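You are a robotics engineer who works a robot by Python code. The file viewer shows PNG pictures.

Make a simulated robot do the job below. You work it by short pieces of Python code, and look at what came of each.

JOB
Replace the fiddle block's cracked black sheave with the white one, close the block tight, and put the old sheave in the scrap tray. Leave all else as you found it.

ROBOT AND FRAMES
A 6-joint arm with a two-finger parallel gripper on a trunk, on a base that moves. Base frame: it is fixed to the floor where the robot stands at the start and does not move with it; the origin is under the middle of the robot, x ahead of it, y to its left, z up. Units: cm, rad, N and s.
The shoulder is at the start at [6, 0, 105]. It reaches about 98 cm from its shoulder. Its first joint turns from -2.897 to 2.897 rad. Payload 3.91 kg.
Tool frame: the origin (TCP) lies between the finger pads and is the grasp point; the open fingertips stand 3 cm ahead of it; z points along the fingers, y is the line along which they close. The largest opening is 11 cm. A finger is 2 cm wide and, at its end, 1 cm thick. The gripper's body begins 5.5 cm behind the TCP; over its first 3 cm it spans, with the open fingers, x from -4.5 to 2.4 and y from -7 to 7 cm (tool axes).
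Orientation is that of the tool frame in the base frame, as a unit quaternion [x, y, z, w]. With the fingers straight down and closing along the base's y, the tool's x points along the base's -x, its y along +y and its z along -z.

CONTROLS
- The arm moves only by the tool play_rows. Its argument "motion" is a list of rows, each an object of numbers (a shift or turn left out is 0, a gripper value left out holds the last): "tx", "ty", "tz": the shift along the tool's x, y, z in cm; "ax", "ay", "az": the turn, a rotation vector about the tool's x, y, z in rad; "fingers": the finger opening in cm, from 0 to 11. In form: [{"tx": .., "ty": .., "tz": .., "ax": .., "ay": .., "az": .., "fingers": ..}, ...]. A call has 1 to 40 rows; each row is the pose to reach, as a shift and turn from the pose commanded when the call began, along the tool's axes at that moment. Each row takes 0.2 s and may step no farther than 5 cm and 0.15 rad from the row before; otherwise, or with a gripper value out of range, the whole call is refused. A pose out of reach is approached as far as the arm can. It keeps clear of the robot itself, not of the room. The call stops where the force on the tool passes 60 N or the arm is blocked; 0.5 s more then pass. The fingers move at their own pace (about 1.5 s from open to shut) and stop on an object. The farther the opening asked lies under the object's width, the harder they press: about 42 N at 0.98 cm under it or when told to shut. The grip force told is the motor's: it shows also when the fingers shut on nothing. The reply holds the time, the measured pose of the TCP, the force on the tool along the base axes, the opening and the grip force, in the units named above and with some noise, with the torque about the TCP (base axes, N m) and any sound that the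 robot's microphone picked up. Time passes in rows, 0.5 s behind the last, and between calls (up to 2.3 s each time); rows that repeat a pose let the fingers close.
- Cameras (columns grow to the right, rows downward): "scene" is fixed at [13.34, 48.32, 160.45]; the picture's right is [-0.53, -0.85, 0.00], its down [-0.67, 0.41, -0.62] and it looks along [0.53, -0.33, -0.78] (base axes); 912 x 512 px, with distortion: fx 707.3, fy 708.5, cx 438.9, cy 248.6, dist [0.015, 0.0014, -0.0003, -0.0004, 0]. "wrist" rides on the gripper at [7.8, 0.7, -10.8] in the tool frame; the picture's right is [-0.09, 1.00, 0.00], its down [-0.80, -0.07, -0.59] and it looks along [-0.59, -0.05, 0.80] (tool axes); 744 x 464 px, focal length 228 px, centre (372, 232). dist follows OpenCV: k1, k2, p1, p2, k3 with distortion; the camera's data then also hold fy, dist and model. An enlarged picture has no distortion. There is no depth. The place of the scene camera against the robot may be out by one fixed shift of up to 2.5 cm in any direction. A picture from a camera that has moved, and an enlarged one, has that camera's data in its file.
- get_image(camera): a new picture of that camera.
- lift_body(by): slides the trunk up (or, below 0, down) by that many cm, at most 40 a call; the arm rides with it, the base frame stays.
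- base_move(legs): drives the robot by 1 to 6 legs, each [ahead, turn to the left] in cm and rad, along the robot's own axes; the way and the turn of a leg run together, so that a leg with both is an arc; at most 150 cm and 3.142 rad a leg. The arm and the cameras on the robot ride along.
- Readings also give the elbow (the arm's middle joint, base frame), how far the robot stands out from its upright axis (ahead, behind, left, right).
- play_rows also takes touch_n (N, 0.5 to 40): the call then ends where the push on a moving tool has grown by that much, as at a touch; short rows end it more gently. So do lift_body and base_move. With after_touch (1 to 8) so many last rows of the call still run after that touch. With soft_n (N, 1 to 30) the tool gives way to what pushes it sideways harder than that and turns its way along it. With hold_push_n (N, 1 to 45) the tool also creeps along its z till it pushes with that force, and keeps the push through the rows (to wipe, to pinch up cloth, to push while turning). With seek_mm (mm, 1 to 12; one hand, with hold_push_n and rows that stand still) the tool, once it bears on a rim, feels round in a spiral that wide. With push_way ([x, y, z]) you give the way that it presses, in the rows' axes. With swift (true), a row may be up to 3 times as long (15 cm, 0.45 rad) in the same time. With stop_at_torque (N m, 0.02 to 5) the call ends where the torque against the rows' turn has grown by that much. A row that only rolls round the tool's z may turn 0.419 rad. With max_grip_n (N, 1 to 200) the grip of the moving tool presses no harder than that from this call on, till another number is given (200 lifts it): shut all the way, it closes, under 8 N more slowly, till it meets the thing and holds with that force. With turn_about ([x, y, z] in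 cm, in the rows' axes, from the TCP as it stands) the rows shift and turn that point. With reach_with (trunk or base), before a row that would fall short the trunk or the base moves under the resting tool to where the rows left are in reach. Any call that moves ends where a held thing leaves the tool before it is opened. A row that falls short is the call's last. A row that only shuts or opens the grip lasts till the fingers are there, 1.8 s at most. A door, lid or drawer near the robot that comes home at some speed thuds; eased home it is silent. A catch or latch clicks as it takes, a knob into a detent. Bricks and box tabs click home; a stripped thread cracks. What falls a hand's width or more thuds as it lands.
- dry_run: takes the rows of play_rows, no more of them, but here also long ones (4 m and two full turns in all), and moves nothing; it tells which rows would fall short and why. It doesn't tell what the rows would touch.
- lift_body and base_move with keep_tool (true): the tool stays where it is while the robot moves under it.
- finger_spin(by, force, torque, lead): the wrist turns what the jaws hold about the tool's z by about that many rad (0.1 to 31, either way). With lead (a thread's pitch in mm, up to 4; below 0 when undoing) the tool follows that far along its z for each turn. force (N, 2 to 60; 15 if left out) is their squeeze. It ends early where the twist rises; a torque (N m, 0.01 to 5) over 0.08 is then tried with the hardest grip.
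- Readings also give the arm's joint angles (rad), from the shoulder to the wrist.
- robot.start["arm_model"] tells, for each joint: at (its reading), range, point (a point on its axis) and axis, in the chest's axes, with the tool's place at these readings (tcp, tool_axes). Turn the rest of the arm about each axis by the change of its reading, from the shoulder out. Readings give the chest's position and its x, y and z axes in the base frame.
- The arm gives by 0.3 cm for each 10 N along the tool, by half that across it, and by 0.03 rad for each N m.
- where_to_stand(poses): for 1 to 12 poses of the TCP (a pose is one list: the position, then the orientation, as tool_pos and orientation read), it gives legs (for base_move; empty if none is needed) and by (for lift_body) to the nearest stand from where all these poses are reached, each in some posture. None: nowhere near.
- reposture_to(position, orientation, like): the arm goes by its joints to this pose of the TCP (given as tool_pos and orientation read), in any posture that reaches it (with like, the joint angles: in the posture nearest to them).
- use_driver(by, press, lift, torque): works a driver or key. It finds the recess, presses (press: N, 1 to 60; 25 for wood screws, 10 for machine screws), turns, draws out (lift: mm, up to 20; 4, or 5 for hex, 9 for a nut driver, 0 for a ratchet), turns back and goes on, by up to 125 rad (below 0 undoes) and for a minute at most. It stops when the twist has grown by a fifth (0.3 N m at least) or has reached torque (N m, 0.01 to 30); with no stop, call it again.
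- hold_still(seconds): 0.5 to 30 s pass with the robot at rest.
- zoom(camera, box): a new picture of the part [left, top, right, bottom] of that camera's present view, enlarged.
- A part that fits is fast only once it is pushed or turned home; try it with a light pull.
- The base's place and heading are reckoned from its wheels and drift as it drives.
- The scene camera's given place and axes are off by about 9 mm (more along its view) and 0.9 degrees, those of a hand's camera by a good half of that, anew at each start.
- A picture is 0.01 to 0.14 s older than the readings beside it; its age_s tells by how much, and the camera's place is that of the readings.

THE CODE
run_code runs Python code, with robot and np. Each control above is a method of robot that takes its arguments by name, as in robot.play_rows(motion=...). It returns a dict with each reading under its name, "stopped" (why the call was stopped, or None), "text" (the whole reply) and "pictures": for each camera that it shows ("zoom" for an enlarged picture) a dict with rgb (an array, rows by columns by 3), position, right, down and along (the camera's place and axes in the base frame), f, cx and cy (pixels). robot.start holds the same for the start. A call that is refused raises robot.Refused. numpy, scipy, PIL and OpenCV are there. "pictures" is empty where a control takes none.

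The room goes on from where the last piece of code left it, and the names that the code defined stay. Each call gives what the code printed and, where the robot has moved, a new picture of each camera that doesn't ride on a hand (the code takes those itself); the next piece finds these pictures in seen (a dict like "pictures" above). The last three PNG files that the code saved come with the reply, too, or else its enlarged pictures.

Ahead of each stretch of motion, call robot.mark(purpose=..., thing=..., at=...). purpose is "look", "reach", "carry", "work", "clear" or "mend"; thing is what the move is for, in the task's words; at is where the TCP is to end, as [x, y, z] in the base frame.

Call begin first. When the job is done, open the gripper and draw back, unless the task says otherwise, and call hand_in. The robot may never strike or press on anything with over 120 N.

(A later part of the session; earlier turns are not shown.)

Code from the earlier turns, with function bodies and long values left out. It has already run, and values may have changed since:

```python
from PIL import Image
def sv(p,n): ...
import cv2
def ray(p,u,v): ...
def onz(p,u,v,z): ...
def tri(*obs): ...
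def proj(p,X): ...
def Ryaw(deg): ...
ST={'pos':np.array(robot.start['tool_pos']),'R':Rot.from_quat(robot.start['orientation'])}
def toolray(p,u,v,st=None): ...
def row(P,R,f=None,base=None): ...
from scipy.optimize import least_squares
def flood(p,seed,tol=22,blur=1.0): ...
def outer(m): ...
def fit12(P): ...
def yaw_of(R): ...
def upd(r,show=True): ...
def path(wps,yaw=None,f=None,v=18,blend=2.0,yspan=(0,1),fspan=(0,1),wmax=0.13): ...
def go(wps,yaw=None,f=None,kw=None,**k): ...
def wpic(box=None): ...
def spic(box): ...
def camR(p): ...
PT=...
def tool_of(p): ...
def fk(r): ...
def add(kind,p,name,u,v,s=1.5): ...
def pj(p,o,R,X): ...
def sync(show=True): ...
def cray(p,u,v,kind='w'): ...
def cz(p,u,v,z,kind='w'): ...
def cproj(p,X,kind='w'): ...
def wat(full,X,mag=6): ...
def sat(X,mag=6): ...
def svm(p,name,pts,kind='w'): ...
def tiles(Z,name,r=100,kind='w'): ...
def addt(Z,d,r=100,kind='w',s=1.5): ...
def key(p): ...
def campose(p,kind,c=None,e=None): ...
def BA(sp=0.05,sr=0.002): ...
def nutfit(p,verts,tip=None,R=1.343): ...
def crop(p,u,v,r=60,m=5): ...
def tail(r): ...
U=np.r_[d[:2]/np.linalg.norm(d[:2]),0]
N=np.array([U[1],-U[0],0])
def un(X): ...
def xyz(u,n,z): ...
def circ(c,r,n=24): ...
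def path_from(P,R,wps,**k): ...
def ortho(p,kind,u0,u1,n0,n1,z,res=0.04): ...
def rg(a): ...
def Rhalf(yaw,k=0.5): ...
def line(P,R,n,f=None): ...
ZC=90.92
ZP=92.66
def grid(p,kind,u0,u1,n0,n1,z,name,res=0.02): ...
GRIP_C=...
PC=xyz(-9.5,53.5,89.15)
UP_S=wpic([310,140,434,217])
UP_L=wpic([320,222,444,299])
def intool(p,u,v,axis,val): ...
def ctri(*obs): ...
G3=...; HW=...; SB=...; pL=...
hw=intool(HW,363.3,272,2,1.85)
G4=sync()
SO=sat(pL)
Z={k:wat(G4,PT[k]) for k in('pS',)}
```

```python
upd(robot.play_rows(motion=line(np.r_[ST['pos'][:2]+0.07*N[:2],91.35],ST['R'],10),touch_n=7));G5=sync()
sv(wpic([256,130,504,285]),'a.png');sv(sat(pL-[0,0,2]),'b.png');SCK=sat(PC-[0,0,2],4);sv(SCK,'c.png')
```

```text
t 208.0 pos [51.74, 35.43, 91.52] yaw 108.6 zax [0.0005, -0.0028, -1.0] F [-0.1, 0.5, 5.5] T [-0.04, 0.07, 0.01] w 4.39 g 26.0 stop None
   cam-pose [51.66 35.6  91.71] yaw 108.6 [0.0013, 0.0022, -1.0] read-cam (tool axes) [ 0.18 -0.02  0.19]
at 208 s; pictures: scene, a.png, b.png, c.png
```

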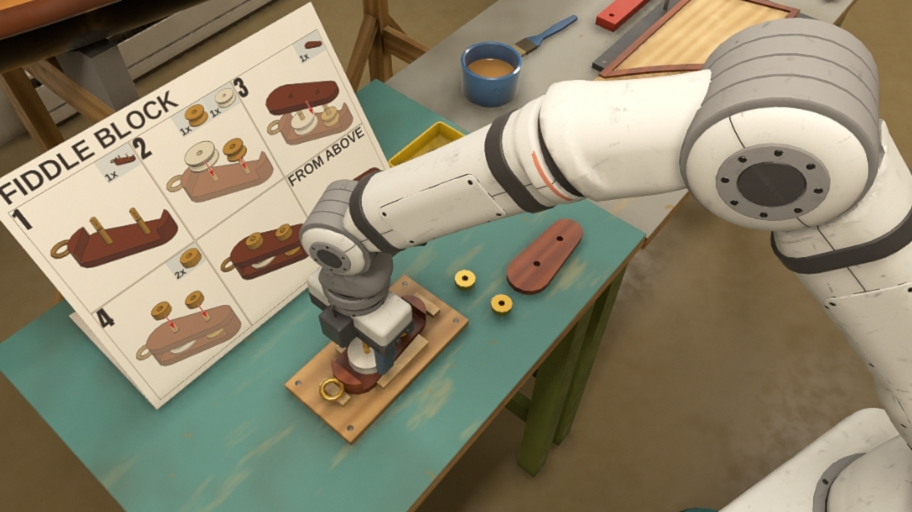

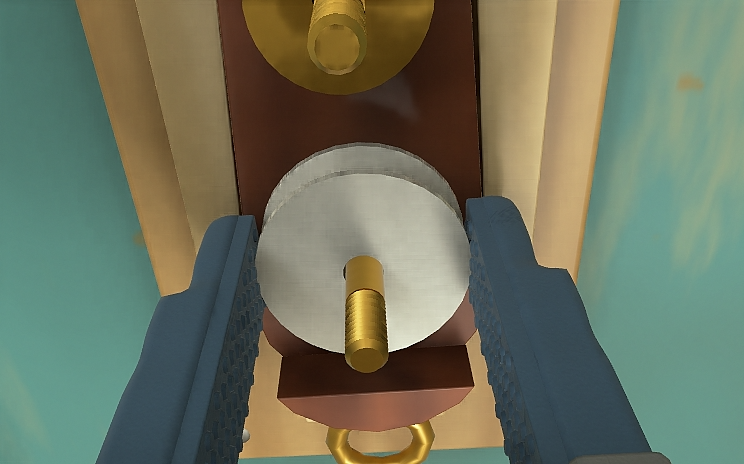

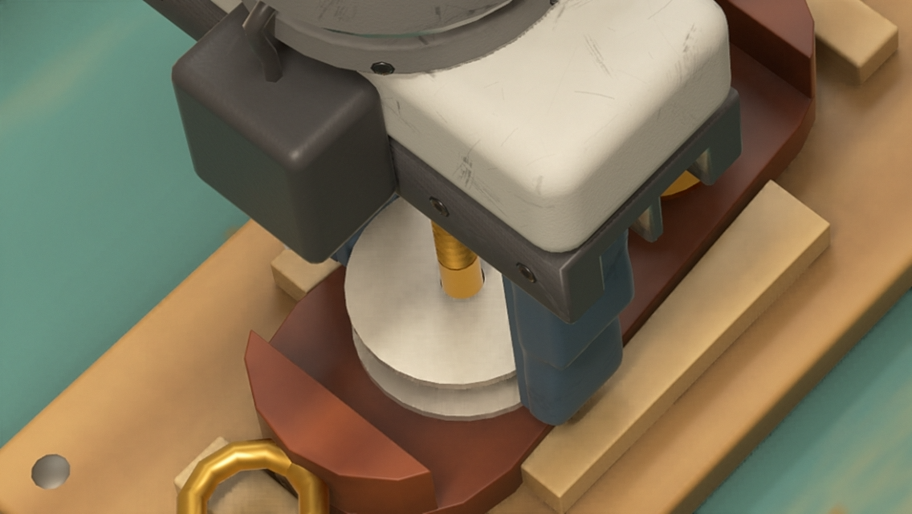

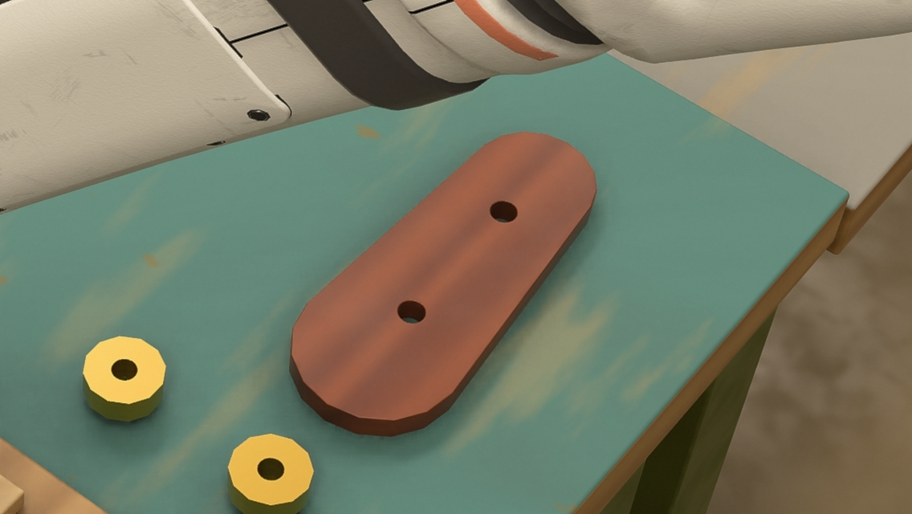

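```python
hS=cz(SCK,504,211.5,87.08,'s');hL=cz(SCK,411.5,312,87.08,'s');d=hL-hS;ang=np.degrees(np.arctan2(d[1],d[0]));print(un(hS),un(hL),np.linalg.norm(d),ang)
GC2=np.r_[((hS+hL)/2)[:2],89.25]
robot.mark(purpose='clear',thing="the white sheave",at=(ST['pos']+[0,0,5]).round(2).tolist())
upd(robot.play_rows(motion=[dict(fingers=6.4,tz=-0.15)]));sync()
robot.mark(purpose='reach',thing="the block's top cheek",at=GC2.round(2).tolist())
p0=ST['pos'].copy()
go([[p0[0],p0[1],97.5],[GC2[0],GC2[1],96],[GC2[0],GC2[1],91.0]],yaw=ang,v=13,blend=1.5)
G0=sync();GZ=wpic([186,80,558,312]);svm(GZ,'a.png',[hS,hL]);print(un(ST['pos']),cproj(GZ,hS),cproj(GZ,hL))
SB=sat(xyz(16,60,90),4.5);sv(SB,'b.png')
```

```text
[-12.302  53.518  87.08 ] [-6.798 53.418 87.08 ] 5.505073212958007 108.75424448752
t 208.8 pos [51.87, 35.45, 91.48] yaw 108.6 zax [-0.0023, -0.0032, -1.0] F [0.1, 0.9, -0.4] T [-0.01, 0.04, -0.02] w 6.43 g 0.1 stop None
   cam-pose [51.67 35.59 91.49] yaw 108.7 [-0.0021, -0.0036, -1.0] read-cam (tool axes) [ 0.2  -0.15  0.01]
t 212.3 pos [53.91, 7.05, 91.07] yaw 108.6 zax [-0.0035, -0.0049, -1.0] F [-1.1, 1.1, -0.1] T [-0.02, -0.03, 0.0] w 6.43 g 0.0 stop None
   cam-pose [53.83  7.12 91.1 ] yaw 108.6 [-0.0046, -0.0033, -1.0] read-cam (tool axes) [ 0.09 -0.05  0.03]
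[-9.595 53.446 91.104] [373.149 174.592] [385.608 310.7  ]
at 212 s; pictures: scene, a.png, b.png
```

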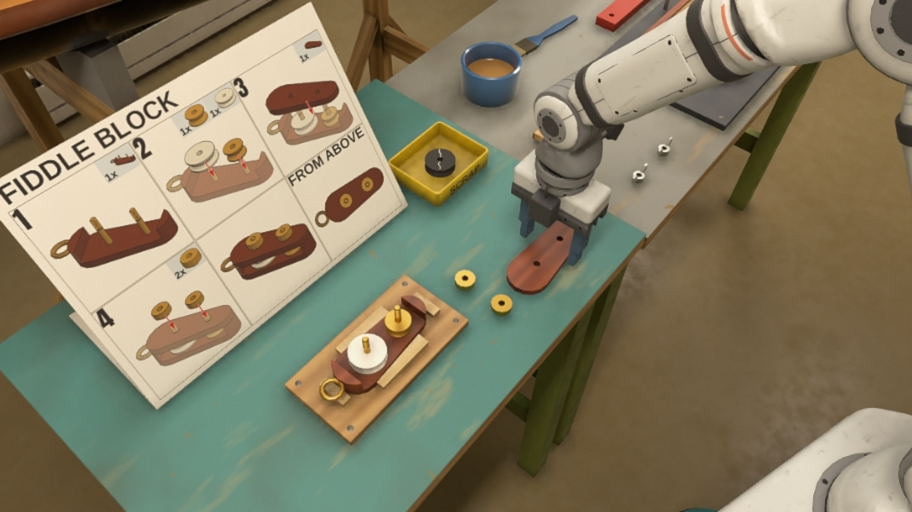

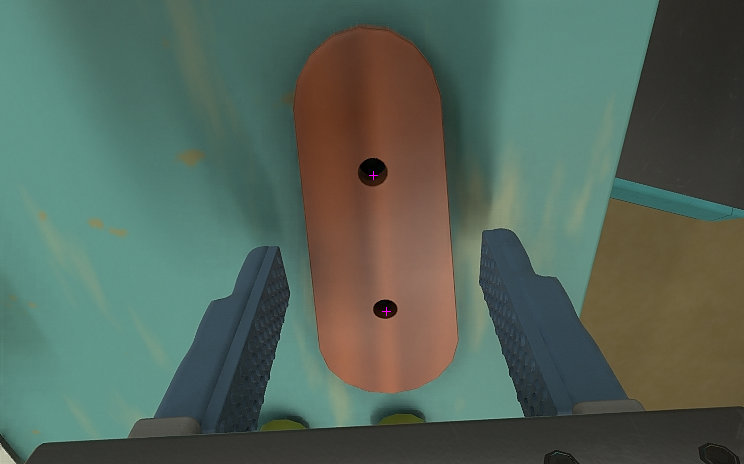

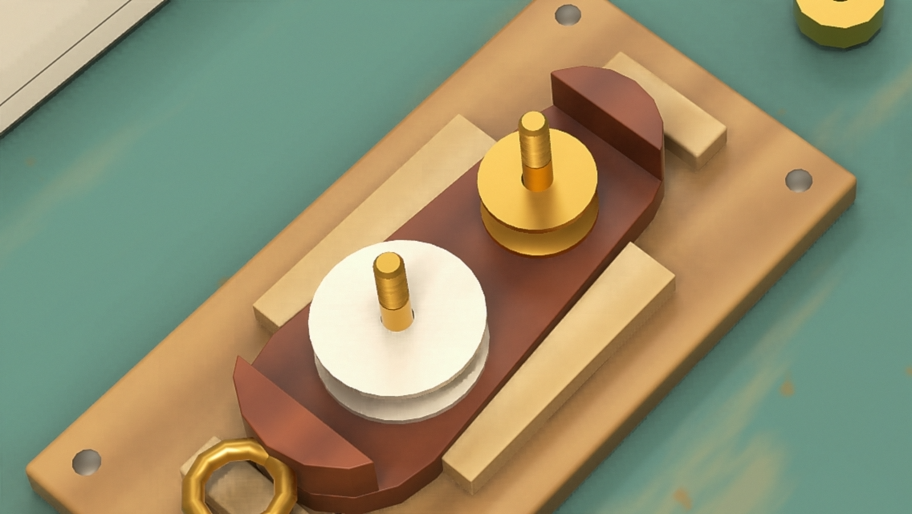

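```python
def cen(p,seed,tol=25,blur=0.8):
    C=outer(flood(p,seed,tol,blur));(x,y),(a,b),_=cv2.fitEllipse(C.astype(np.float32));print('  blob',round(x,1),round(y,1),round(a,1),round(b,1));return x,y
pS=cz(SB,*cen(SB,(532,121),18),ZP,'s');pL=cz(SB,*cen(SB,(389,262),18),ZP,'s');d=pL-pS;print(un(pS),un(pL),np.linalg.norm(d),np.degrees(np.arctan2(d[1],d[0])))
upd(robot.play_rows(motion=line(np.r_[ST['pos'][:2]+0.03*N[:2],89.27],Rhalf(108.7),4,f=6.1),touch_n=5));G1=sync()
upd(robot.play_rows(motion=[dict(fingers=0)],max_grip_n=35));G2=sync()
HS=wpic([310,140,434,217]);HL=wpic([320,222,444,299])
Image.fromarray(np.vstack([np.hstack([crop(HS,378,240,70,3),crop(HL,360,190,70,3)]),np.hstack([crop(UP_S,378,240,70,3),crop(UP_L,360,190,70,3)])])).save('a.png')
sv(wpic([186,80,558,312]),'b.png')
```

```text
blob 532.7 120.5 16.7 20.0
  blob 387.6 262.4 17.3 21.5
[12.727 60.179 92.66 ] [18.213 60.08  92.66 ] 5.487006617669871 108.74618139758167
t 213.5 pos [53.99, 7.11, 89.13] yaw 108.6 zax [0.0023, 0.0032, -1.0] F [-0.6, 0.1, 0.7] T [-0.01, -0.02, 0.02] w 6.14 g 0.1 stop None
   cam-pose [53.82  7.19 89.2 ] yaw 108.6 [-0.0002, 0.0054, -1.0] read-cam (tool axes) [ 0.13 -0.13  0.07]
t 214.7 pos [54.02, 7.11, 89.14] yaw 108.6 zax [0.0023, 0.0032, -1.0] F [-0.3, 0.4, -0.8] T [0.0, 0.0, 0.01] w 5.11 g 33.3 stop None
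   cam-pose [53.85  7.2  89.21] yaw 108.6 [-0.0006, 0.0052, -1.0] read-cam (tool axes) [ 0.14 -0.13  0.07]
at 215 s; pictures: scene, a.png, b.png
```

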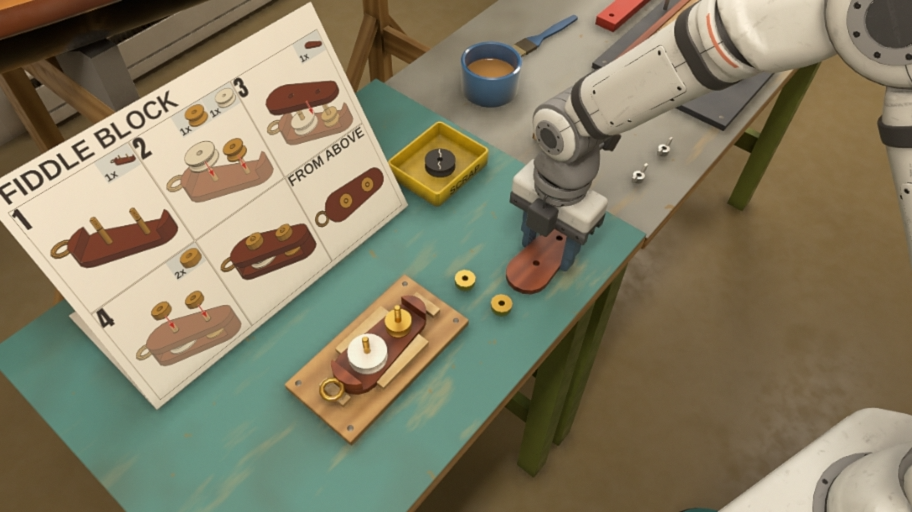

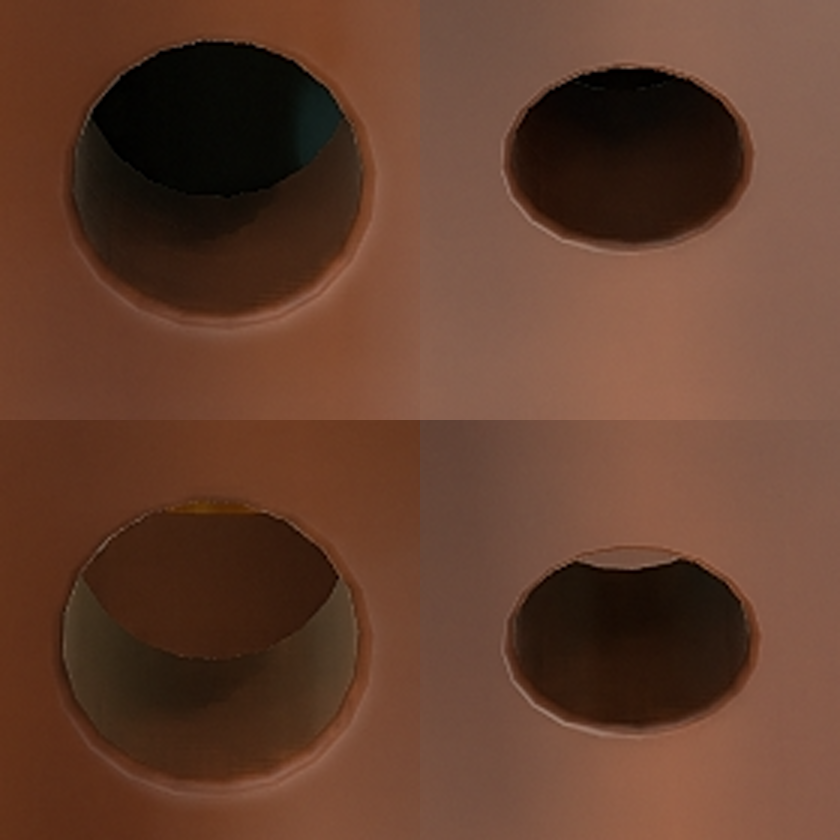

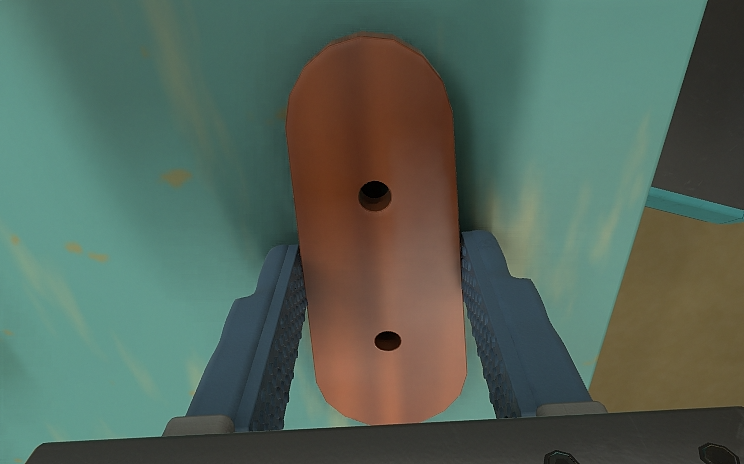

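```python
def holes(pS_,a,pL_,b):
    z=least_squares(lambda z:np.linalg.norm(intool(pS_,*a,2,z[0])-intool(pL_,*b,2,z[0]))-5.49,[2.]).x[0];return intool(pS_,*a,2,z),intool(pL_,*b,2,z)
a,b=holes(HS,(381,230.3),HL,(359.7,172.3));print(a,b)
a0,b0=holes(UP_S,(308+213/3,170+227/3),UP_L,(290+211/3,120+221/3));print(a0,b0,'then at',un(GRIP_C['pos']+GRIP_C['R'].apply(a0)),un(GRIP_C['pos']+GRIP_C['R'].apply(b0)))
az=lambda v:np.degrees(np.arctan2(v[1],v[0]))
yw=108.6+az(pL-pS)-az(Ryaw(108.6).apply(b-a));mid=(pS+pL)/2
T=mid+[0,0,1.45]-Ryaw(yw).apply((a+b)/2);print(yw,un(T))
robot.mark(purpose='carry',thing="the top cheek, back onto the block's pins",at=[round(T[0],2),round(T[1],2),round(ZC+a[2],2)])
p0=ST['pos'].copy()
go([[p0[0],p0[1],97.5],[T[0],T[1],97.8],T],yaw=yw,v=12,blend=1.5)
G3=sync();print(un(ST['pos']))
def cheekcheck():
    global OS,OL,SO
    OS=wpic([310,140,434,217]);OL=wpic([320,222,444,299])
    A=ST['pos']+ST['R'].apply(a);B=ST['pos']+ST['R'].apply(b);print('holes by pose',un(A),un(B))
    svm(OS,'a.png',circ(np.r_[A[:2],ZP],0.29,12));SO=sat(pL+[0,0,1]);svm(SO,'b.png',[np.r_[pL[:2],B[2]],np.r_[pS[:2],A[2]]],'s');print(cproj(SO,np.r_[pL[:2],B[2]],'s'),cproj(OS,np.r_[A[:2],ZP]))
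cheekcheck();sv(wpic([186,60,558,292]),'c.png')
```

```text
[2.778 0.013 2.101] [-2.712  0.016  2.101]
[ 2.802 -0.004  1.697] [-2.688  0.015  1.697] then at [12.712 60.288 90.939] [18.201 60.199 90.933]
108.71630762513033 [15.503 60.143 96.211]
t 217.9 pos [52.54, 33.04, 96.14] yaw 108.6 zax [0.0072, -0.0003, -1.0] F [-0.2, 0.2, -0.8] T [-0.01, -0.01, 0.01] w 5.11 g 33.4 stop None
   cam-pose [52.49 33.09 96.15] yaw 108.7 [0.0069, 0.0, -1.0] read-cam (tool axes) [ 0.06 -0.03  0.01]
[15.553 60.071 96.148]
holes by pose [12.771 60.119 94.052] [18.26  60.023 94.04 ]
[455.004 249.8  ] [381.831 176.1  ]
at 218 s; pictures: scene, a.png, b.png, c.png
```

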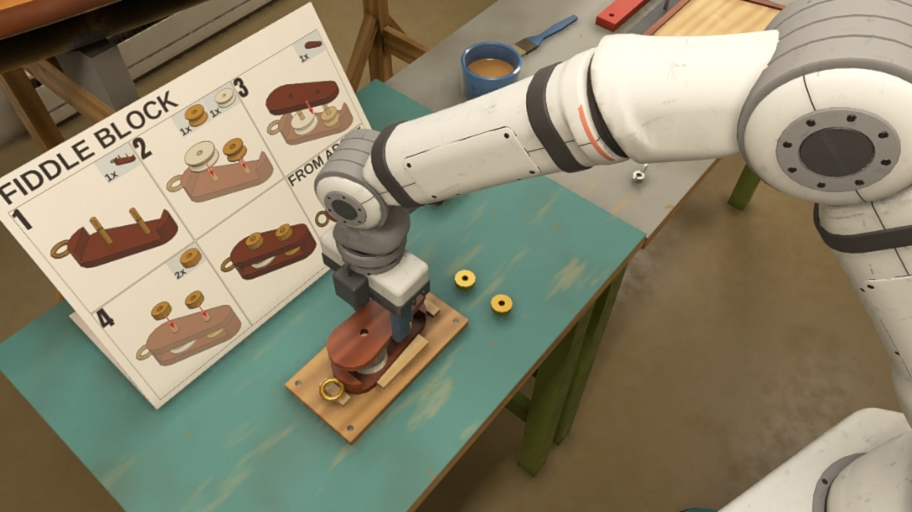

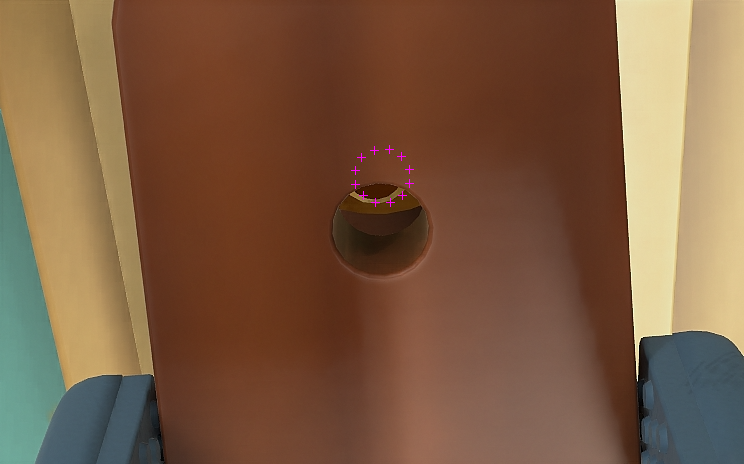

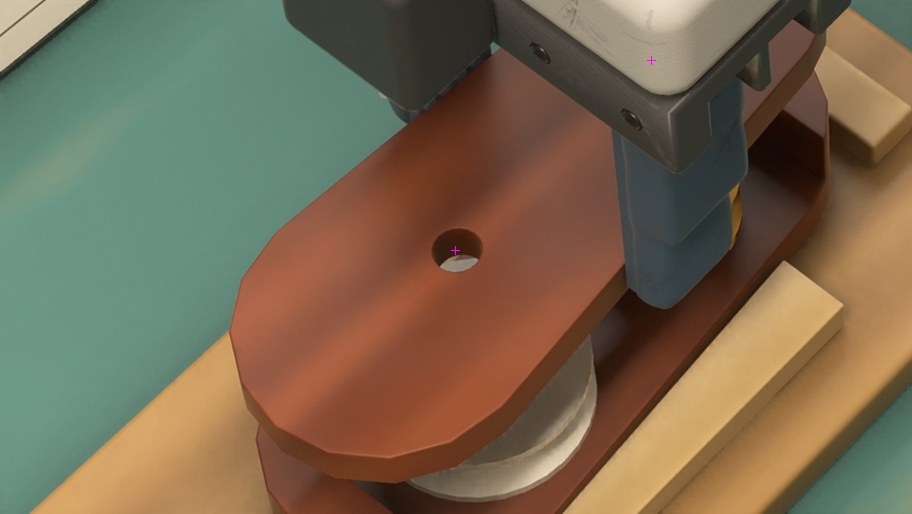

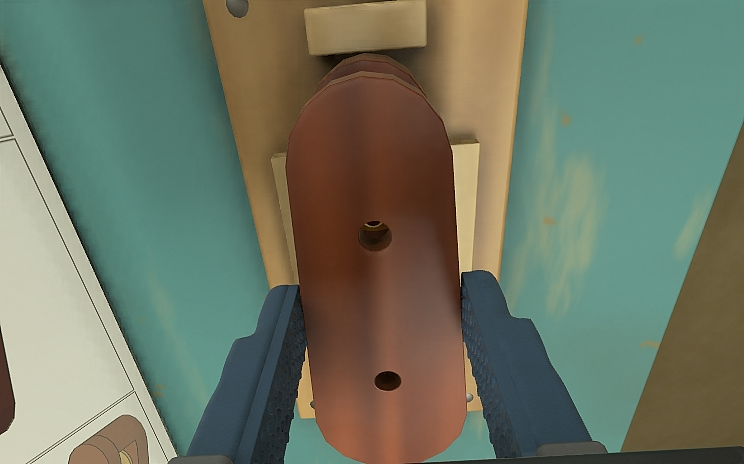

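```python
q=ST['pos']+0.06*N-0.04*U;Rq=Rhalf(108.7)
zs=[95.95,95.7,95.45,95.15,94.8,94.4,94.0,93.6,93.3,93.1,92.9,92.75]
upd(robot.play_rows(motion=[row(np.r_[q[:2],z],Rq) for z in zs],touch_n=8));G4=sync()
sv(wpic([186,80,558,312]),'a.png');sv(sat(pL-[0,0,2]),'b.png')
```

```text
t 220.3 pos [52.68, 32.94, 93.89] yaw 109.0 zax [0.0005, -0.0028, -1.0] F [0.6, 0.1, -0.6] T [0.03, -0.03, -0.01] w 5.11 g 32.9 stop stopped in row 10: the force on the tool changed by as much as was asked; the commanded pose now lies on the row's line, as far along as the tool got
   cam-pose [52.58 32.94 93.9 ] yaw 108.9 [-0.0008, -0.0017, -1.0] read-cam (tool axes) [ 0.04 -0.09  0.01]
at 220 s; pictures: scene, a.png, b.png
```

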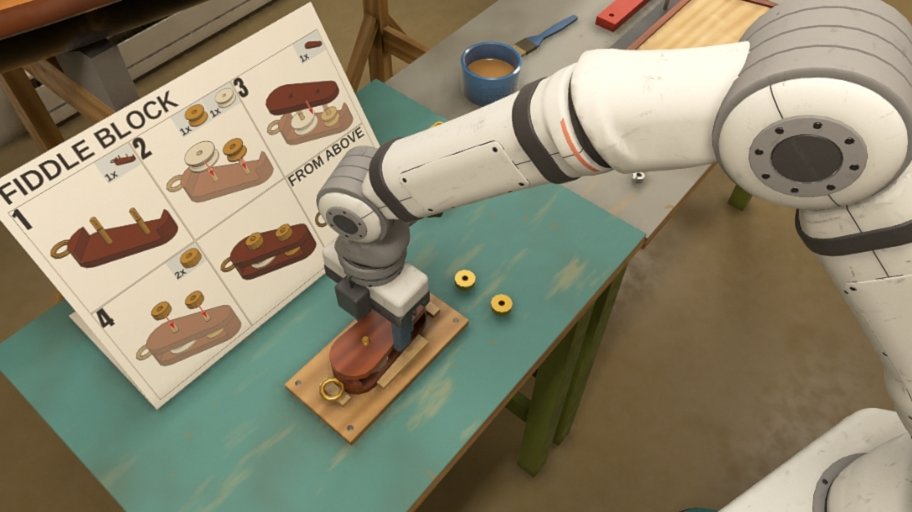

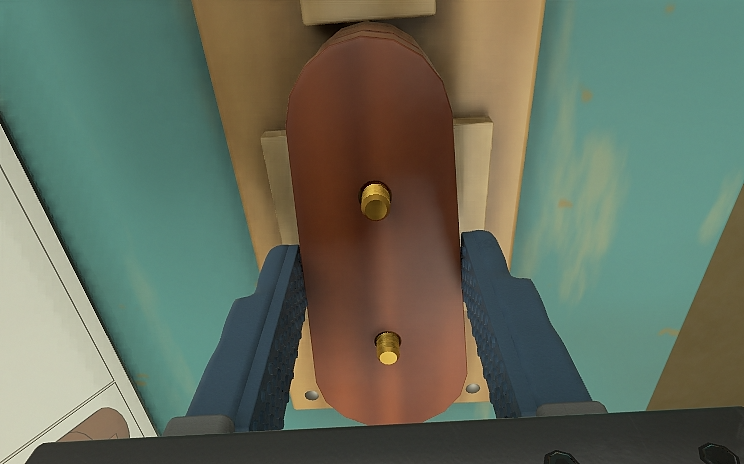

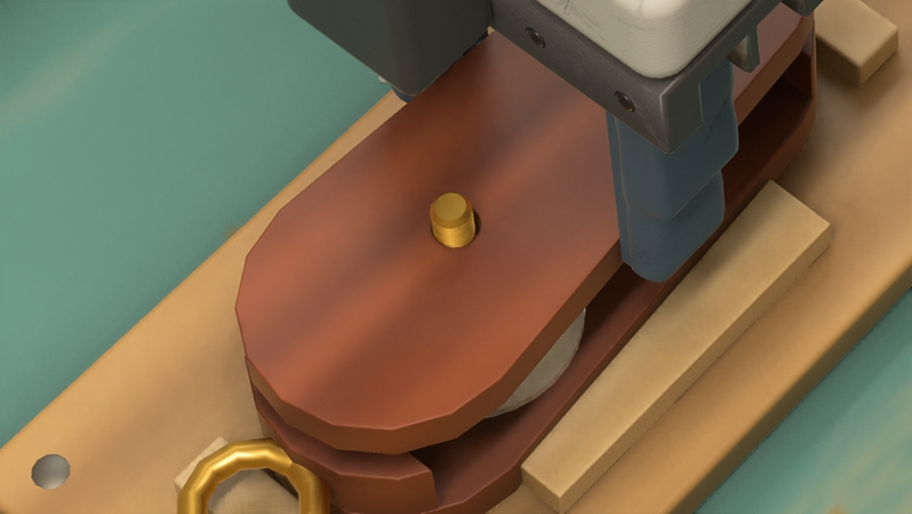

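```python
q=ST['pos']+0.07*U+0.04*N
upd(robot.play_rows(motion=[row(np.r_[q[:2],z],ST['R']) for z in (93.85,93.65,93.4,93.15,92.95,92.8,92.7)],touch_n=8));G4=sync()
sv(wpic([186,80,558,312]),'a.png');sv(sat(pL-[0,0,2]),'b.png');SN=sat(xyz(1.3,56,87.5));sv(SN,'c.png')
```

```text
t 221.9 pos [52.64, 33.01, 92.99] yaw 109.0 zax [0.0016, -0.0012, -1.0] F [0.2, -1.2, 5.5] T [0.02, 0.0, 0.02] w 5.11 g 32.6 stop None
   cam-pose [52.57 33.05 93.05] yaw 108.9 [0.001, 0.0003, -1.0] read-cam (tool axes) [ 0.06 -0.05  0.06]
at 222 s; pictures: scene, a.png, b.png, c.png
```

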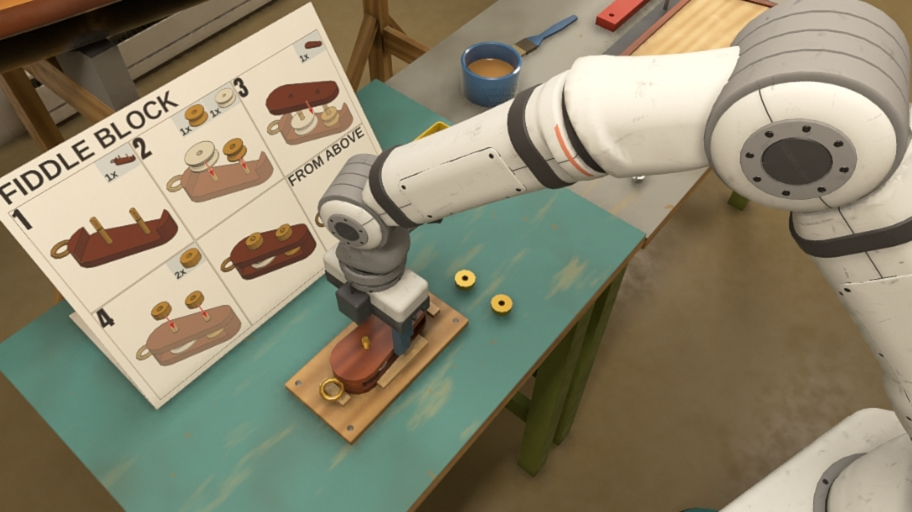

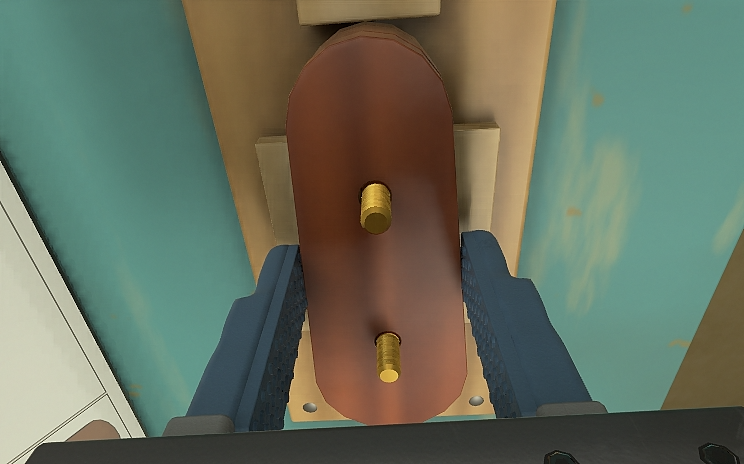

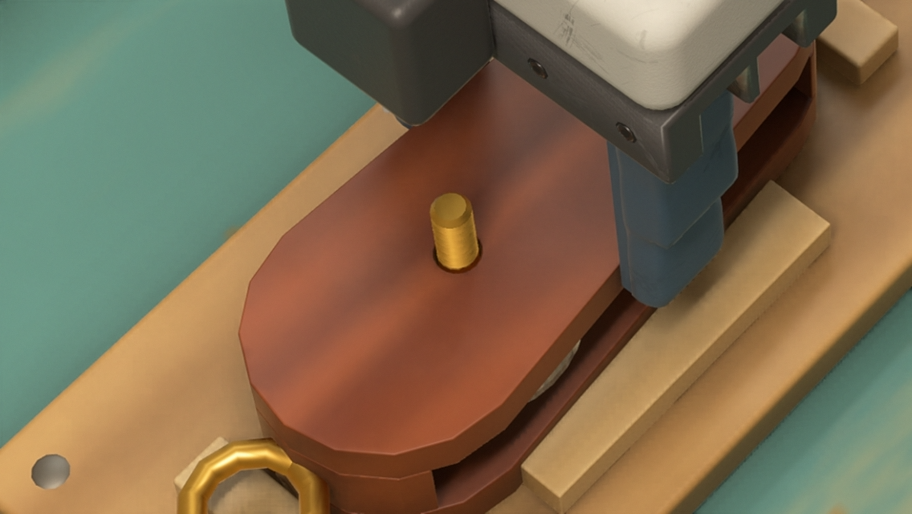

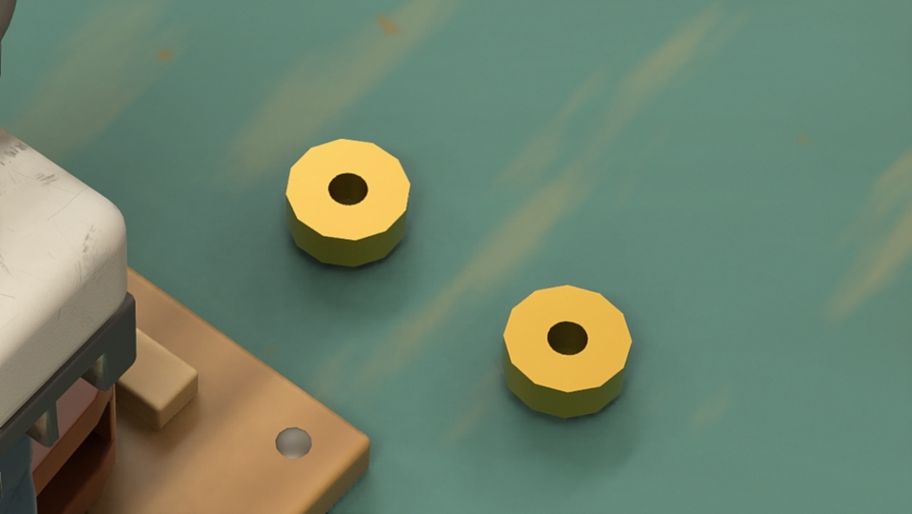

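```python
NT=[]
for seed in [(315,190),(530,340)]:
    C=outer(flood(SN,seed,50));P=np.array([cz(SN,u,v,87.49,'s') for u,v in C]);NT.append(fit12(P));print(NT[-1])
yL=NT[0][2]+30*np.round((112-NT[0][2])/30);GN=np.r_[NT[0][0],89.4];print(yL)
robot.mark(purpose='clear',thing="the block's top cheek",at=(ST['pos']+[0,0,4]).round(2).tolist())
upd(robot.play_rows(motion=[dict(fingers=6.2,tz=-0.15)],max_grip_n=200));sync()
robot.mark(purpose='reach',thing="the block's nut for the wide end",at=GN.round(2).tolist())
p0=ST['pos'].copy()
go([[p0[0],p0[1],97.8],[GN[0],GN[1],97],[GN[0],GN[1],91.4]],yaw=yL,f=3.7,fspan=(0.35,1),v=11,blend=1.5)
G0=sync();top=np.r_[GN[:2],87.49];GZ=wat(G0,top);svm(GZ,'a.png',[top]);print(cproj(GZ,top))
SB=sat(xyz(16,60,90),4.5);sv(SB,'b.png')
```

```text
([55.786, 19.277], np.float64(2.555), np.float64(18.6), 0.0073)
([50.118, 17.456], np.float64(2.565), np.float64(10.3), 0.0069)
108.6
t 222.7 pos [52.69, 33.03, 92.74] yaw 109.0 zax [0.0016, -0.0012, -1.0] F [-0.2, -0.8, -0.2] T [0.0, -0.03, 0.04] w 6.17 g 0.1 stop None
   cam-pose [52.6  33.01 92.74] yaw 108.8 [0.0014, -0.0012, -1.0] read-cam (tool axes) [ 0.01 -0.09 -0.  ]
t 225.2 pos [55.79, 19.2, 91.44] yaw 108.6 zax [-0.0028, -0.0005, -1.0] F [0.2, -0.6, -0.2] T [0.02, -0.02, -0.05] w 3.68 g 0.1 stop None
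   cam-pose [55.77 19.33 91.43] yaw 108.4 [-0.0016, -0.0011, -1.0] read-cam (tool axes) [ 0.12  0.02 -0.01]
[374.759 235.039]
at 225 s; pictures: scene, a.png, b.png
```

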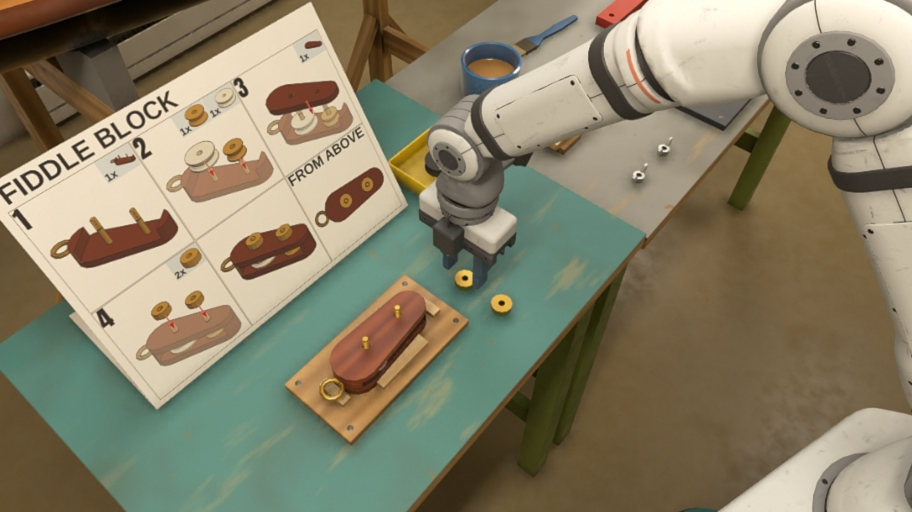

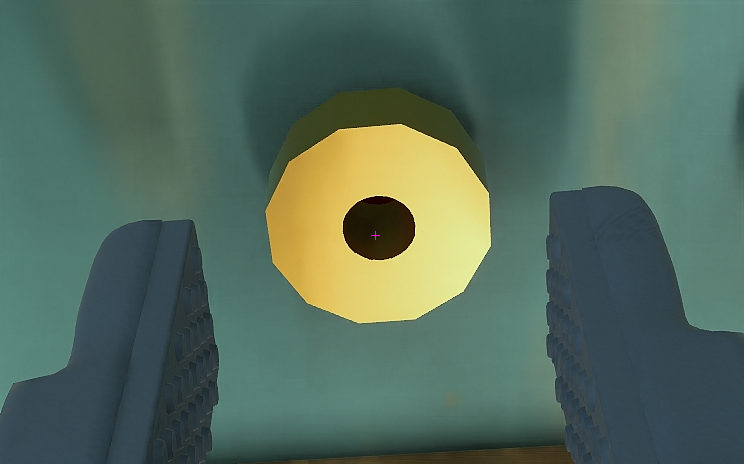

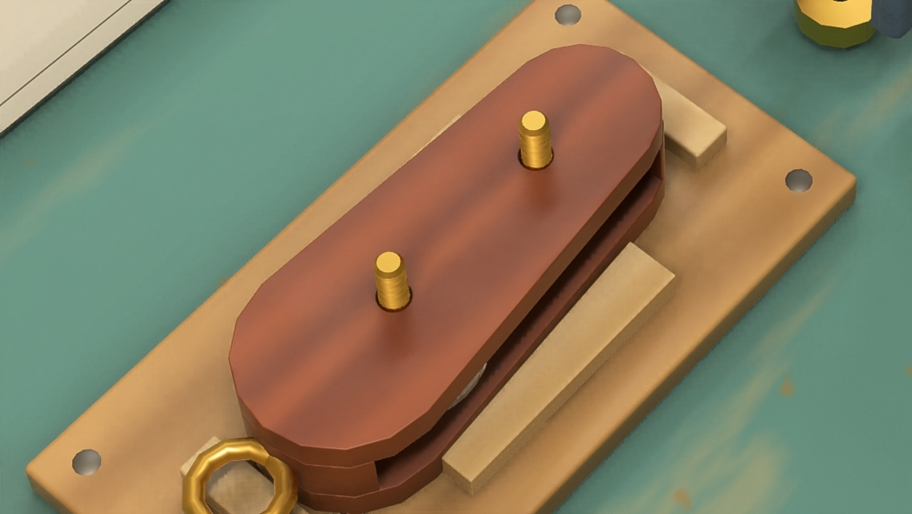

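```python
pS=cz(SB,*cen(SB,(533,120),18),ZP,'s');pL=cz(SB,*cen(SB,(388,262),18),ZP,'s');print(un(pS),un(pL));PT['pS']=pS;PT['pL']=pL
c=cz(GZ,379,228.5,87.49);print(un(c),un(ST['pos']))
upd(robot.play_rows(motion=line(np.r_[c[:2],89.38],Rhalf(108.6),5),touch_n=5));G1=sync()
upd(robot.play_rows(motion=[dict(fingers=0)]));G2=sync()
HN=wpic([316,180,440,257]);sv(HN,'a.png')
def nut_in_tool(p,seed):
    x,y=cen(p,seed,45);return x,y
hx,hy=cen(HN,(364,262),45);hn=intool(HN,hx,hy+0.5,2,ST['pos'][2]-87.49);print(hn)
if 2.2<ST['w']<2.8:
    T=pL+[0,0,1.42+0.45]-Ryaw(108.6).apply(hn)
    robot.mark(purpose='carry',thing="the nut, onto the block's wide-end pin",at=(T-[0,0,1.6]).round(2).tolist())
    p0=ST['pos'].copy()
    go([[p0[0],p0[1],98],[T[0],T[1],98],T],yaw=108.6,v=12,blend=1.5)
    G3=sync();print(un(ST['pos']),un(T))
    def nutcheck(pin,other):
        global ON,SO
        A=ST['pos']+ST['R'].apply(hn);print('nut by pose',un(A))
        ON=wpic([256,100,504,255]);svm(ON,'b.png',[other,pin,np.r_[pin[:2],ZC]]);SO=sat(pin);svm(SO,'c.png',[np.r_[pin[:2],A[2]],np.r_[pin[:2],ZC]],'s');print('scene',cproj(SO,np.r_[pin[:2],A[2]],'s'),'wrist other',cproj(ON,other),'foot',cproj(ON,np.r_[pin[:2],ZC]))
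    nutcheck(pL,pS)
```

```text
blob 533.1 120.1 16.5 20.2
  blob 387.9 261.7 18.0 21.2
[12.711 60.18  92.66 ] [18.194 60.085 92.66 ]
[ 1.311 58.951 87.49 ] [ 1.444 59.008 91.435]
t 226.8 pos [55.81, 19.15, 89.41] yaw 108.8 zax [-0.0016, 0.0012, -1.0] F [0.8, -0.2, -0.5] T [-0.02, 0.02, 0.0] w 3.68 g 0.2 stop None
   cam-pose [55.71 19.29 89.43] yaw 108.9 [-0.0011, 0.0015, -1.0] read-cam (tool axes) [ 0.16 -0.05  0.02]
t 227.3 pos [55.75, 19.25, 89.57] yaw 108.8 zax [-0.0016, 0.0012, -1.0] F [-0.3, 0.3, 0.0] T [0.02, 0.04, 0.01] w 2.58 g 41.5 stop None
   cam-pose [55.73 19.15 89.5 ] yaw 109.0 [-0.0002, 0.0001, -1.0] read-cam (tool axes) [-0.09 -0.05 -0.07]
  blob 366.0 238.2 64.9 78.4
[-0.001  0.005  2.011]
t 229.9 pos [51.96, 35.57, 96.49] yaw 108.4 zax [0.0, 0.0, -1.0] F [0.1, -0.7, -1.1] T [0.02, 0.05, 0.0] w 2.58 g 42.1 stop None
   cam-pose [51.79 35.68 96.49] yaw 108.4 [0.0009, 0.0016, -1.0] read-cam (tool axes) [ 0.16 -0.12  0.  ]
[18.239 60.194 96.49 ] [18.193 60.09  96.541]
nut by pose [18.242 60.192 94.479]
scene [447.458 210.096] wrist other [344.23   58.241] foot [365.47  279.347]
at 230 s; pictures: scene, a.png, b.png, c.png
```

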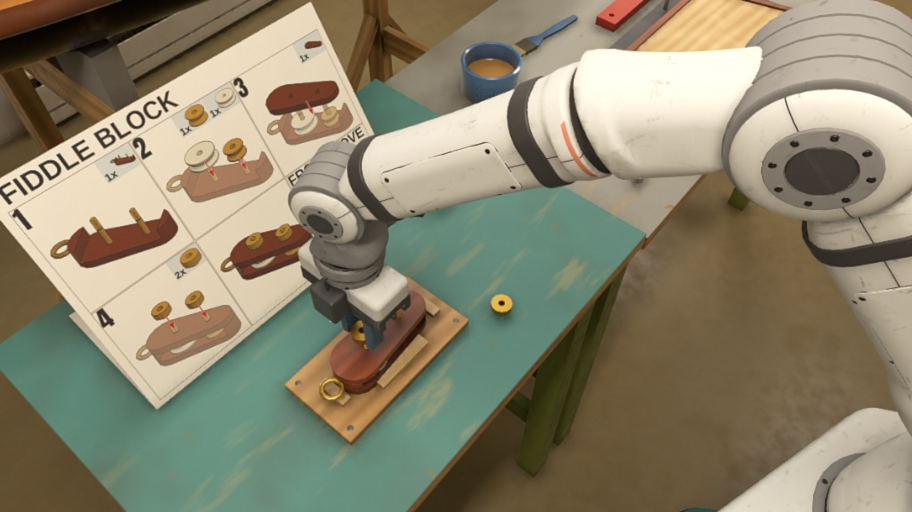

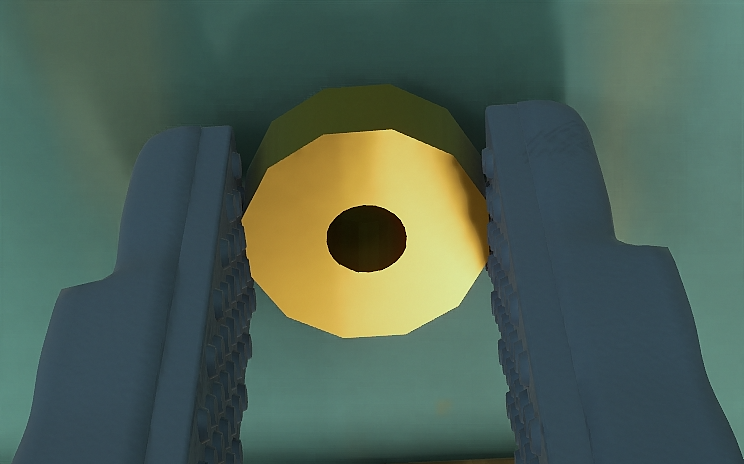

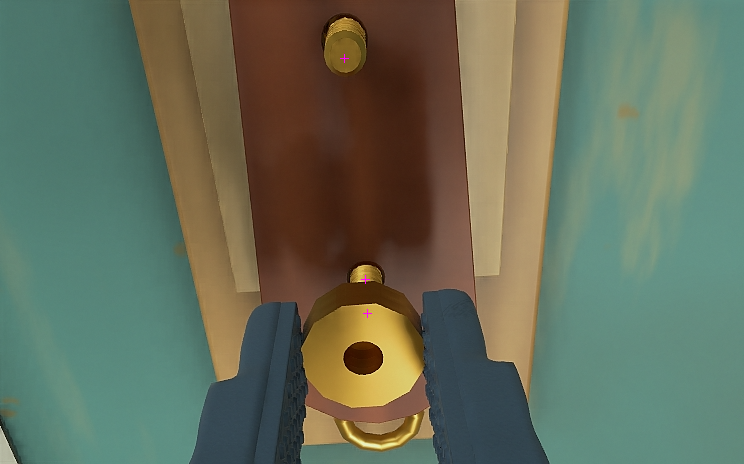

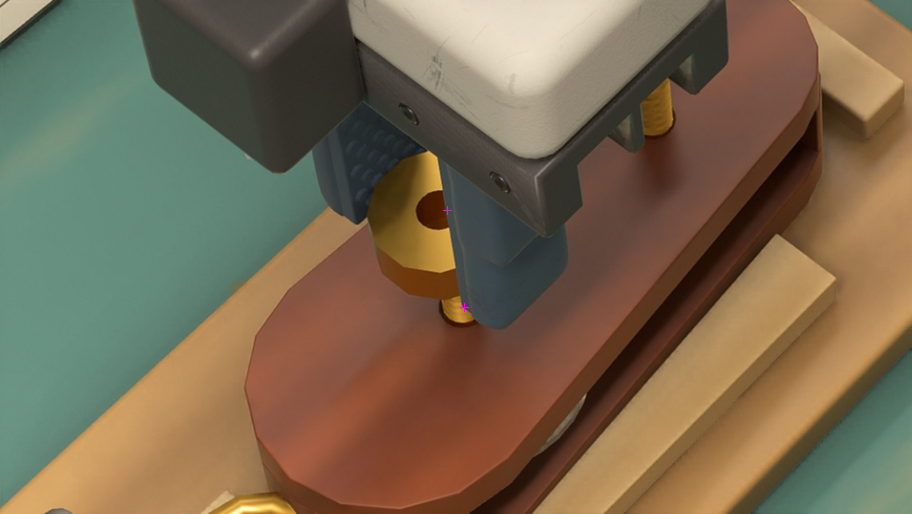

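```python
q=ST['pos']-0.10*U-0.11*N
zs=[96.3,96.15,95.95,95.7,95.45,95.2,95.0,94.85,94.7,94.55]
upd(robot.play_rows(motion=[row(np.r_[q[:2],z],ST['R']) for z in zs],touch_n=5));G4=sync();nutcheck(pL,pS)
sv(wpic([316,180,440,257]),'a.png')
```

```text
t 232.7 pos [51.81, 35.5, 94.8] yaw 108.4 zax [-0.0023, -0.0032, -1.0] F [-1.3, -0.2, 1.2] T [-0.02, 0.0, 0.02] w 2.58 g 41.8 stop stopped in row 10: the force on the tool changed by as much as was asked; the commanded pose now lies on the row's line, as far along as the tool got
   cam-pose [51.79 35.43 94.85] yaw 108.4 [0.0004, -0.0009, -1.0] read-cam (tool axes) [-0.06 -0.05  0.05]
nut by pose [17.997 60.105 92.841]
scene [455.027 255.383] wrist other [338.955  93.412] foot [363.353 320.578]
at 233 s; pictures: scene, b.png, c.png, a.png
```

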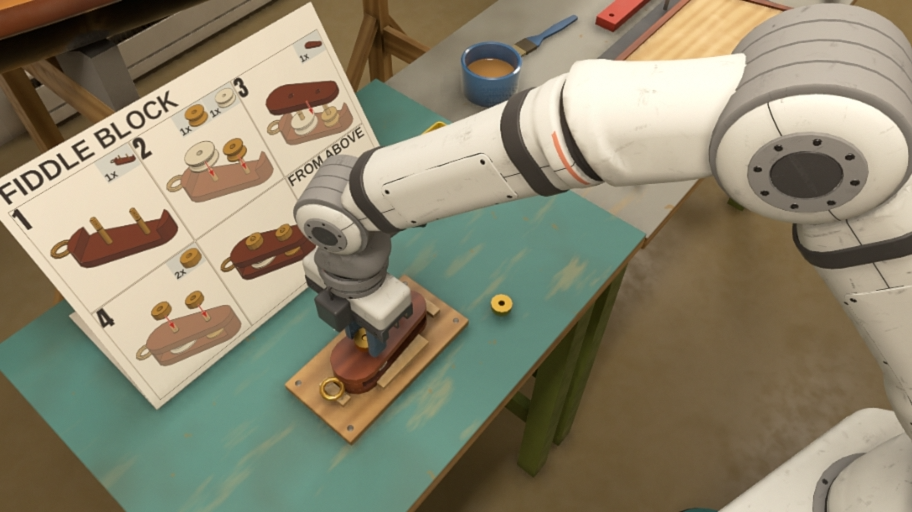

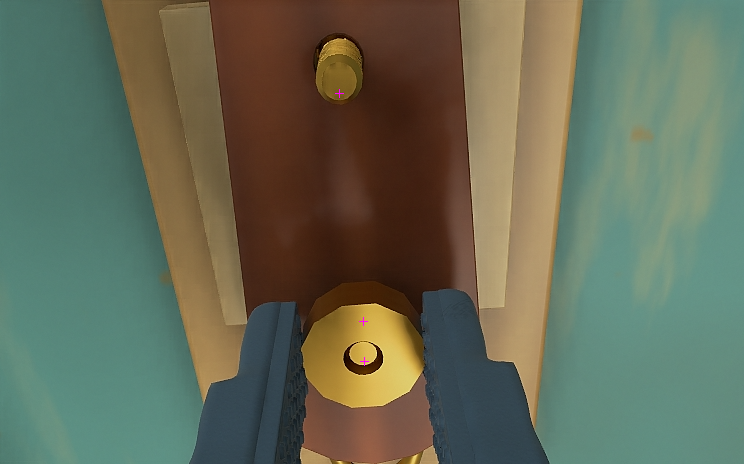

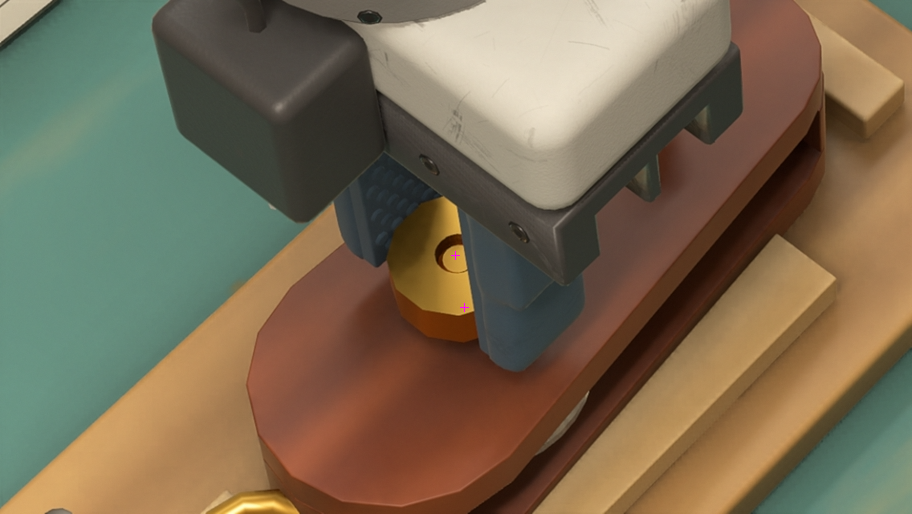

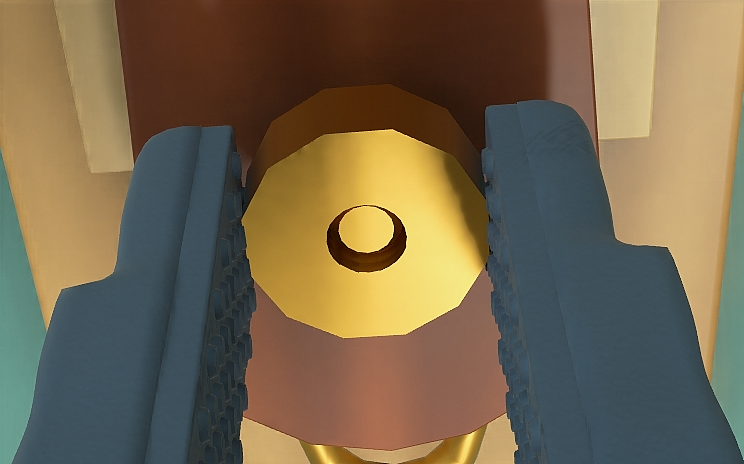

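```python
robot.mark(purpose='work',thing="tighten the block's nut at the wide end",at=(ST['pos']-[0,0,0.52]).round(2).tolist())
r=upd(robot.finger_spin(by=31,force=20,torque=0.6,lead=1.25));tail(r)
K0=sync();KZ=wpic([316,180,440,257]);sv(KZ,'a.png');sv(sat(pL),'b.png')
```

```text
t 298.0 pos [51.81, 35.63, 94.13] yaw 53.4 zax [0.0, -0.0045, -1.0] F [-0.3, -0.1, -0.2] T [0.0, 0.01, -0.02] w 4.11 g 0.1 stop the twist at the wrist rose to the torque asked for
fingers rolled: 25.953
strokes: 11
stopped: the twist at the wrist rose to the torque asked for | mean [-0.22, 0.17, 0.18]
   cam-pose [51.84 35.74 94.12] yaw 53.4 [0.0014, -0.0055, -1.0] read-cam (tool axes) [ 0.11 -0.04 -0.01]
at 298 s; pictures: scene, a.png, b.png
```

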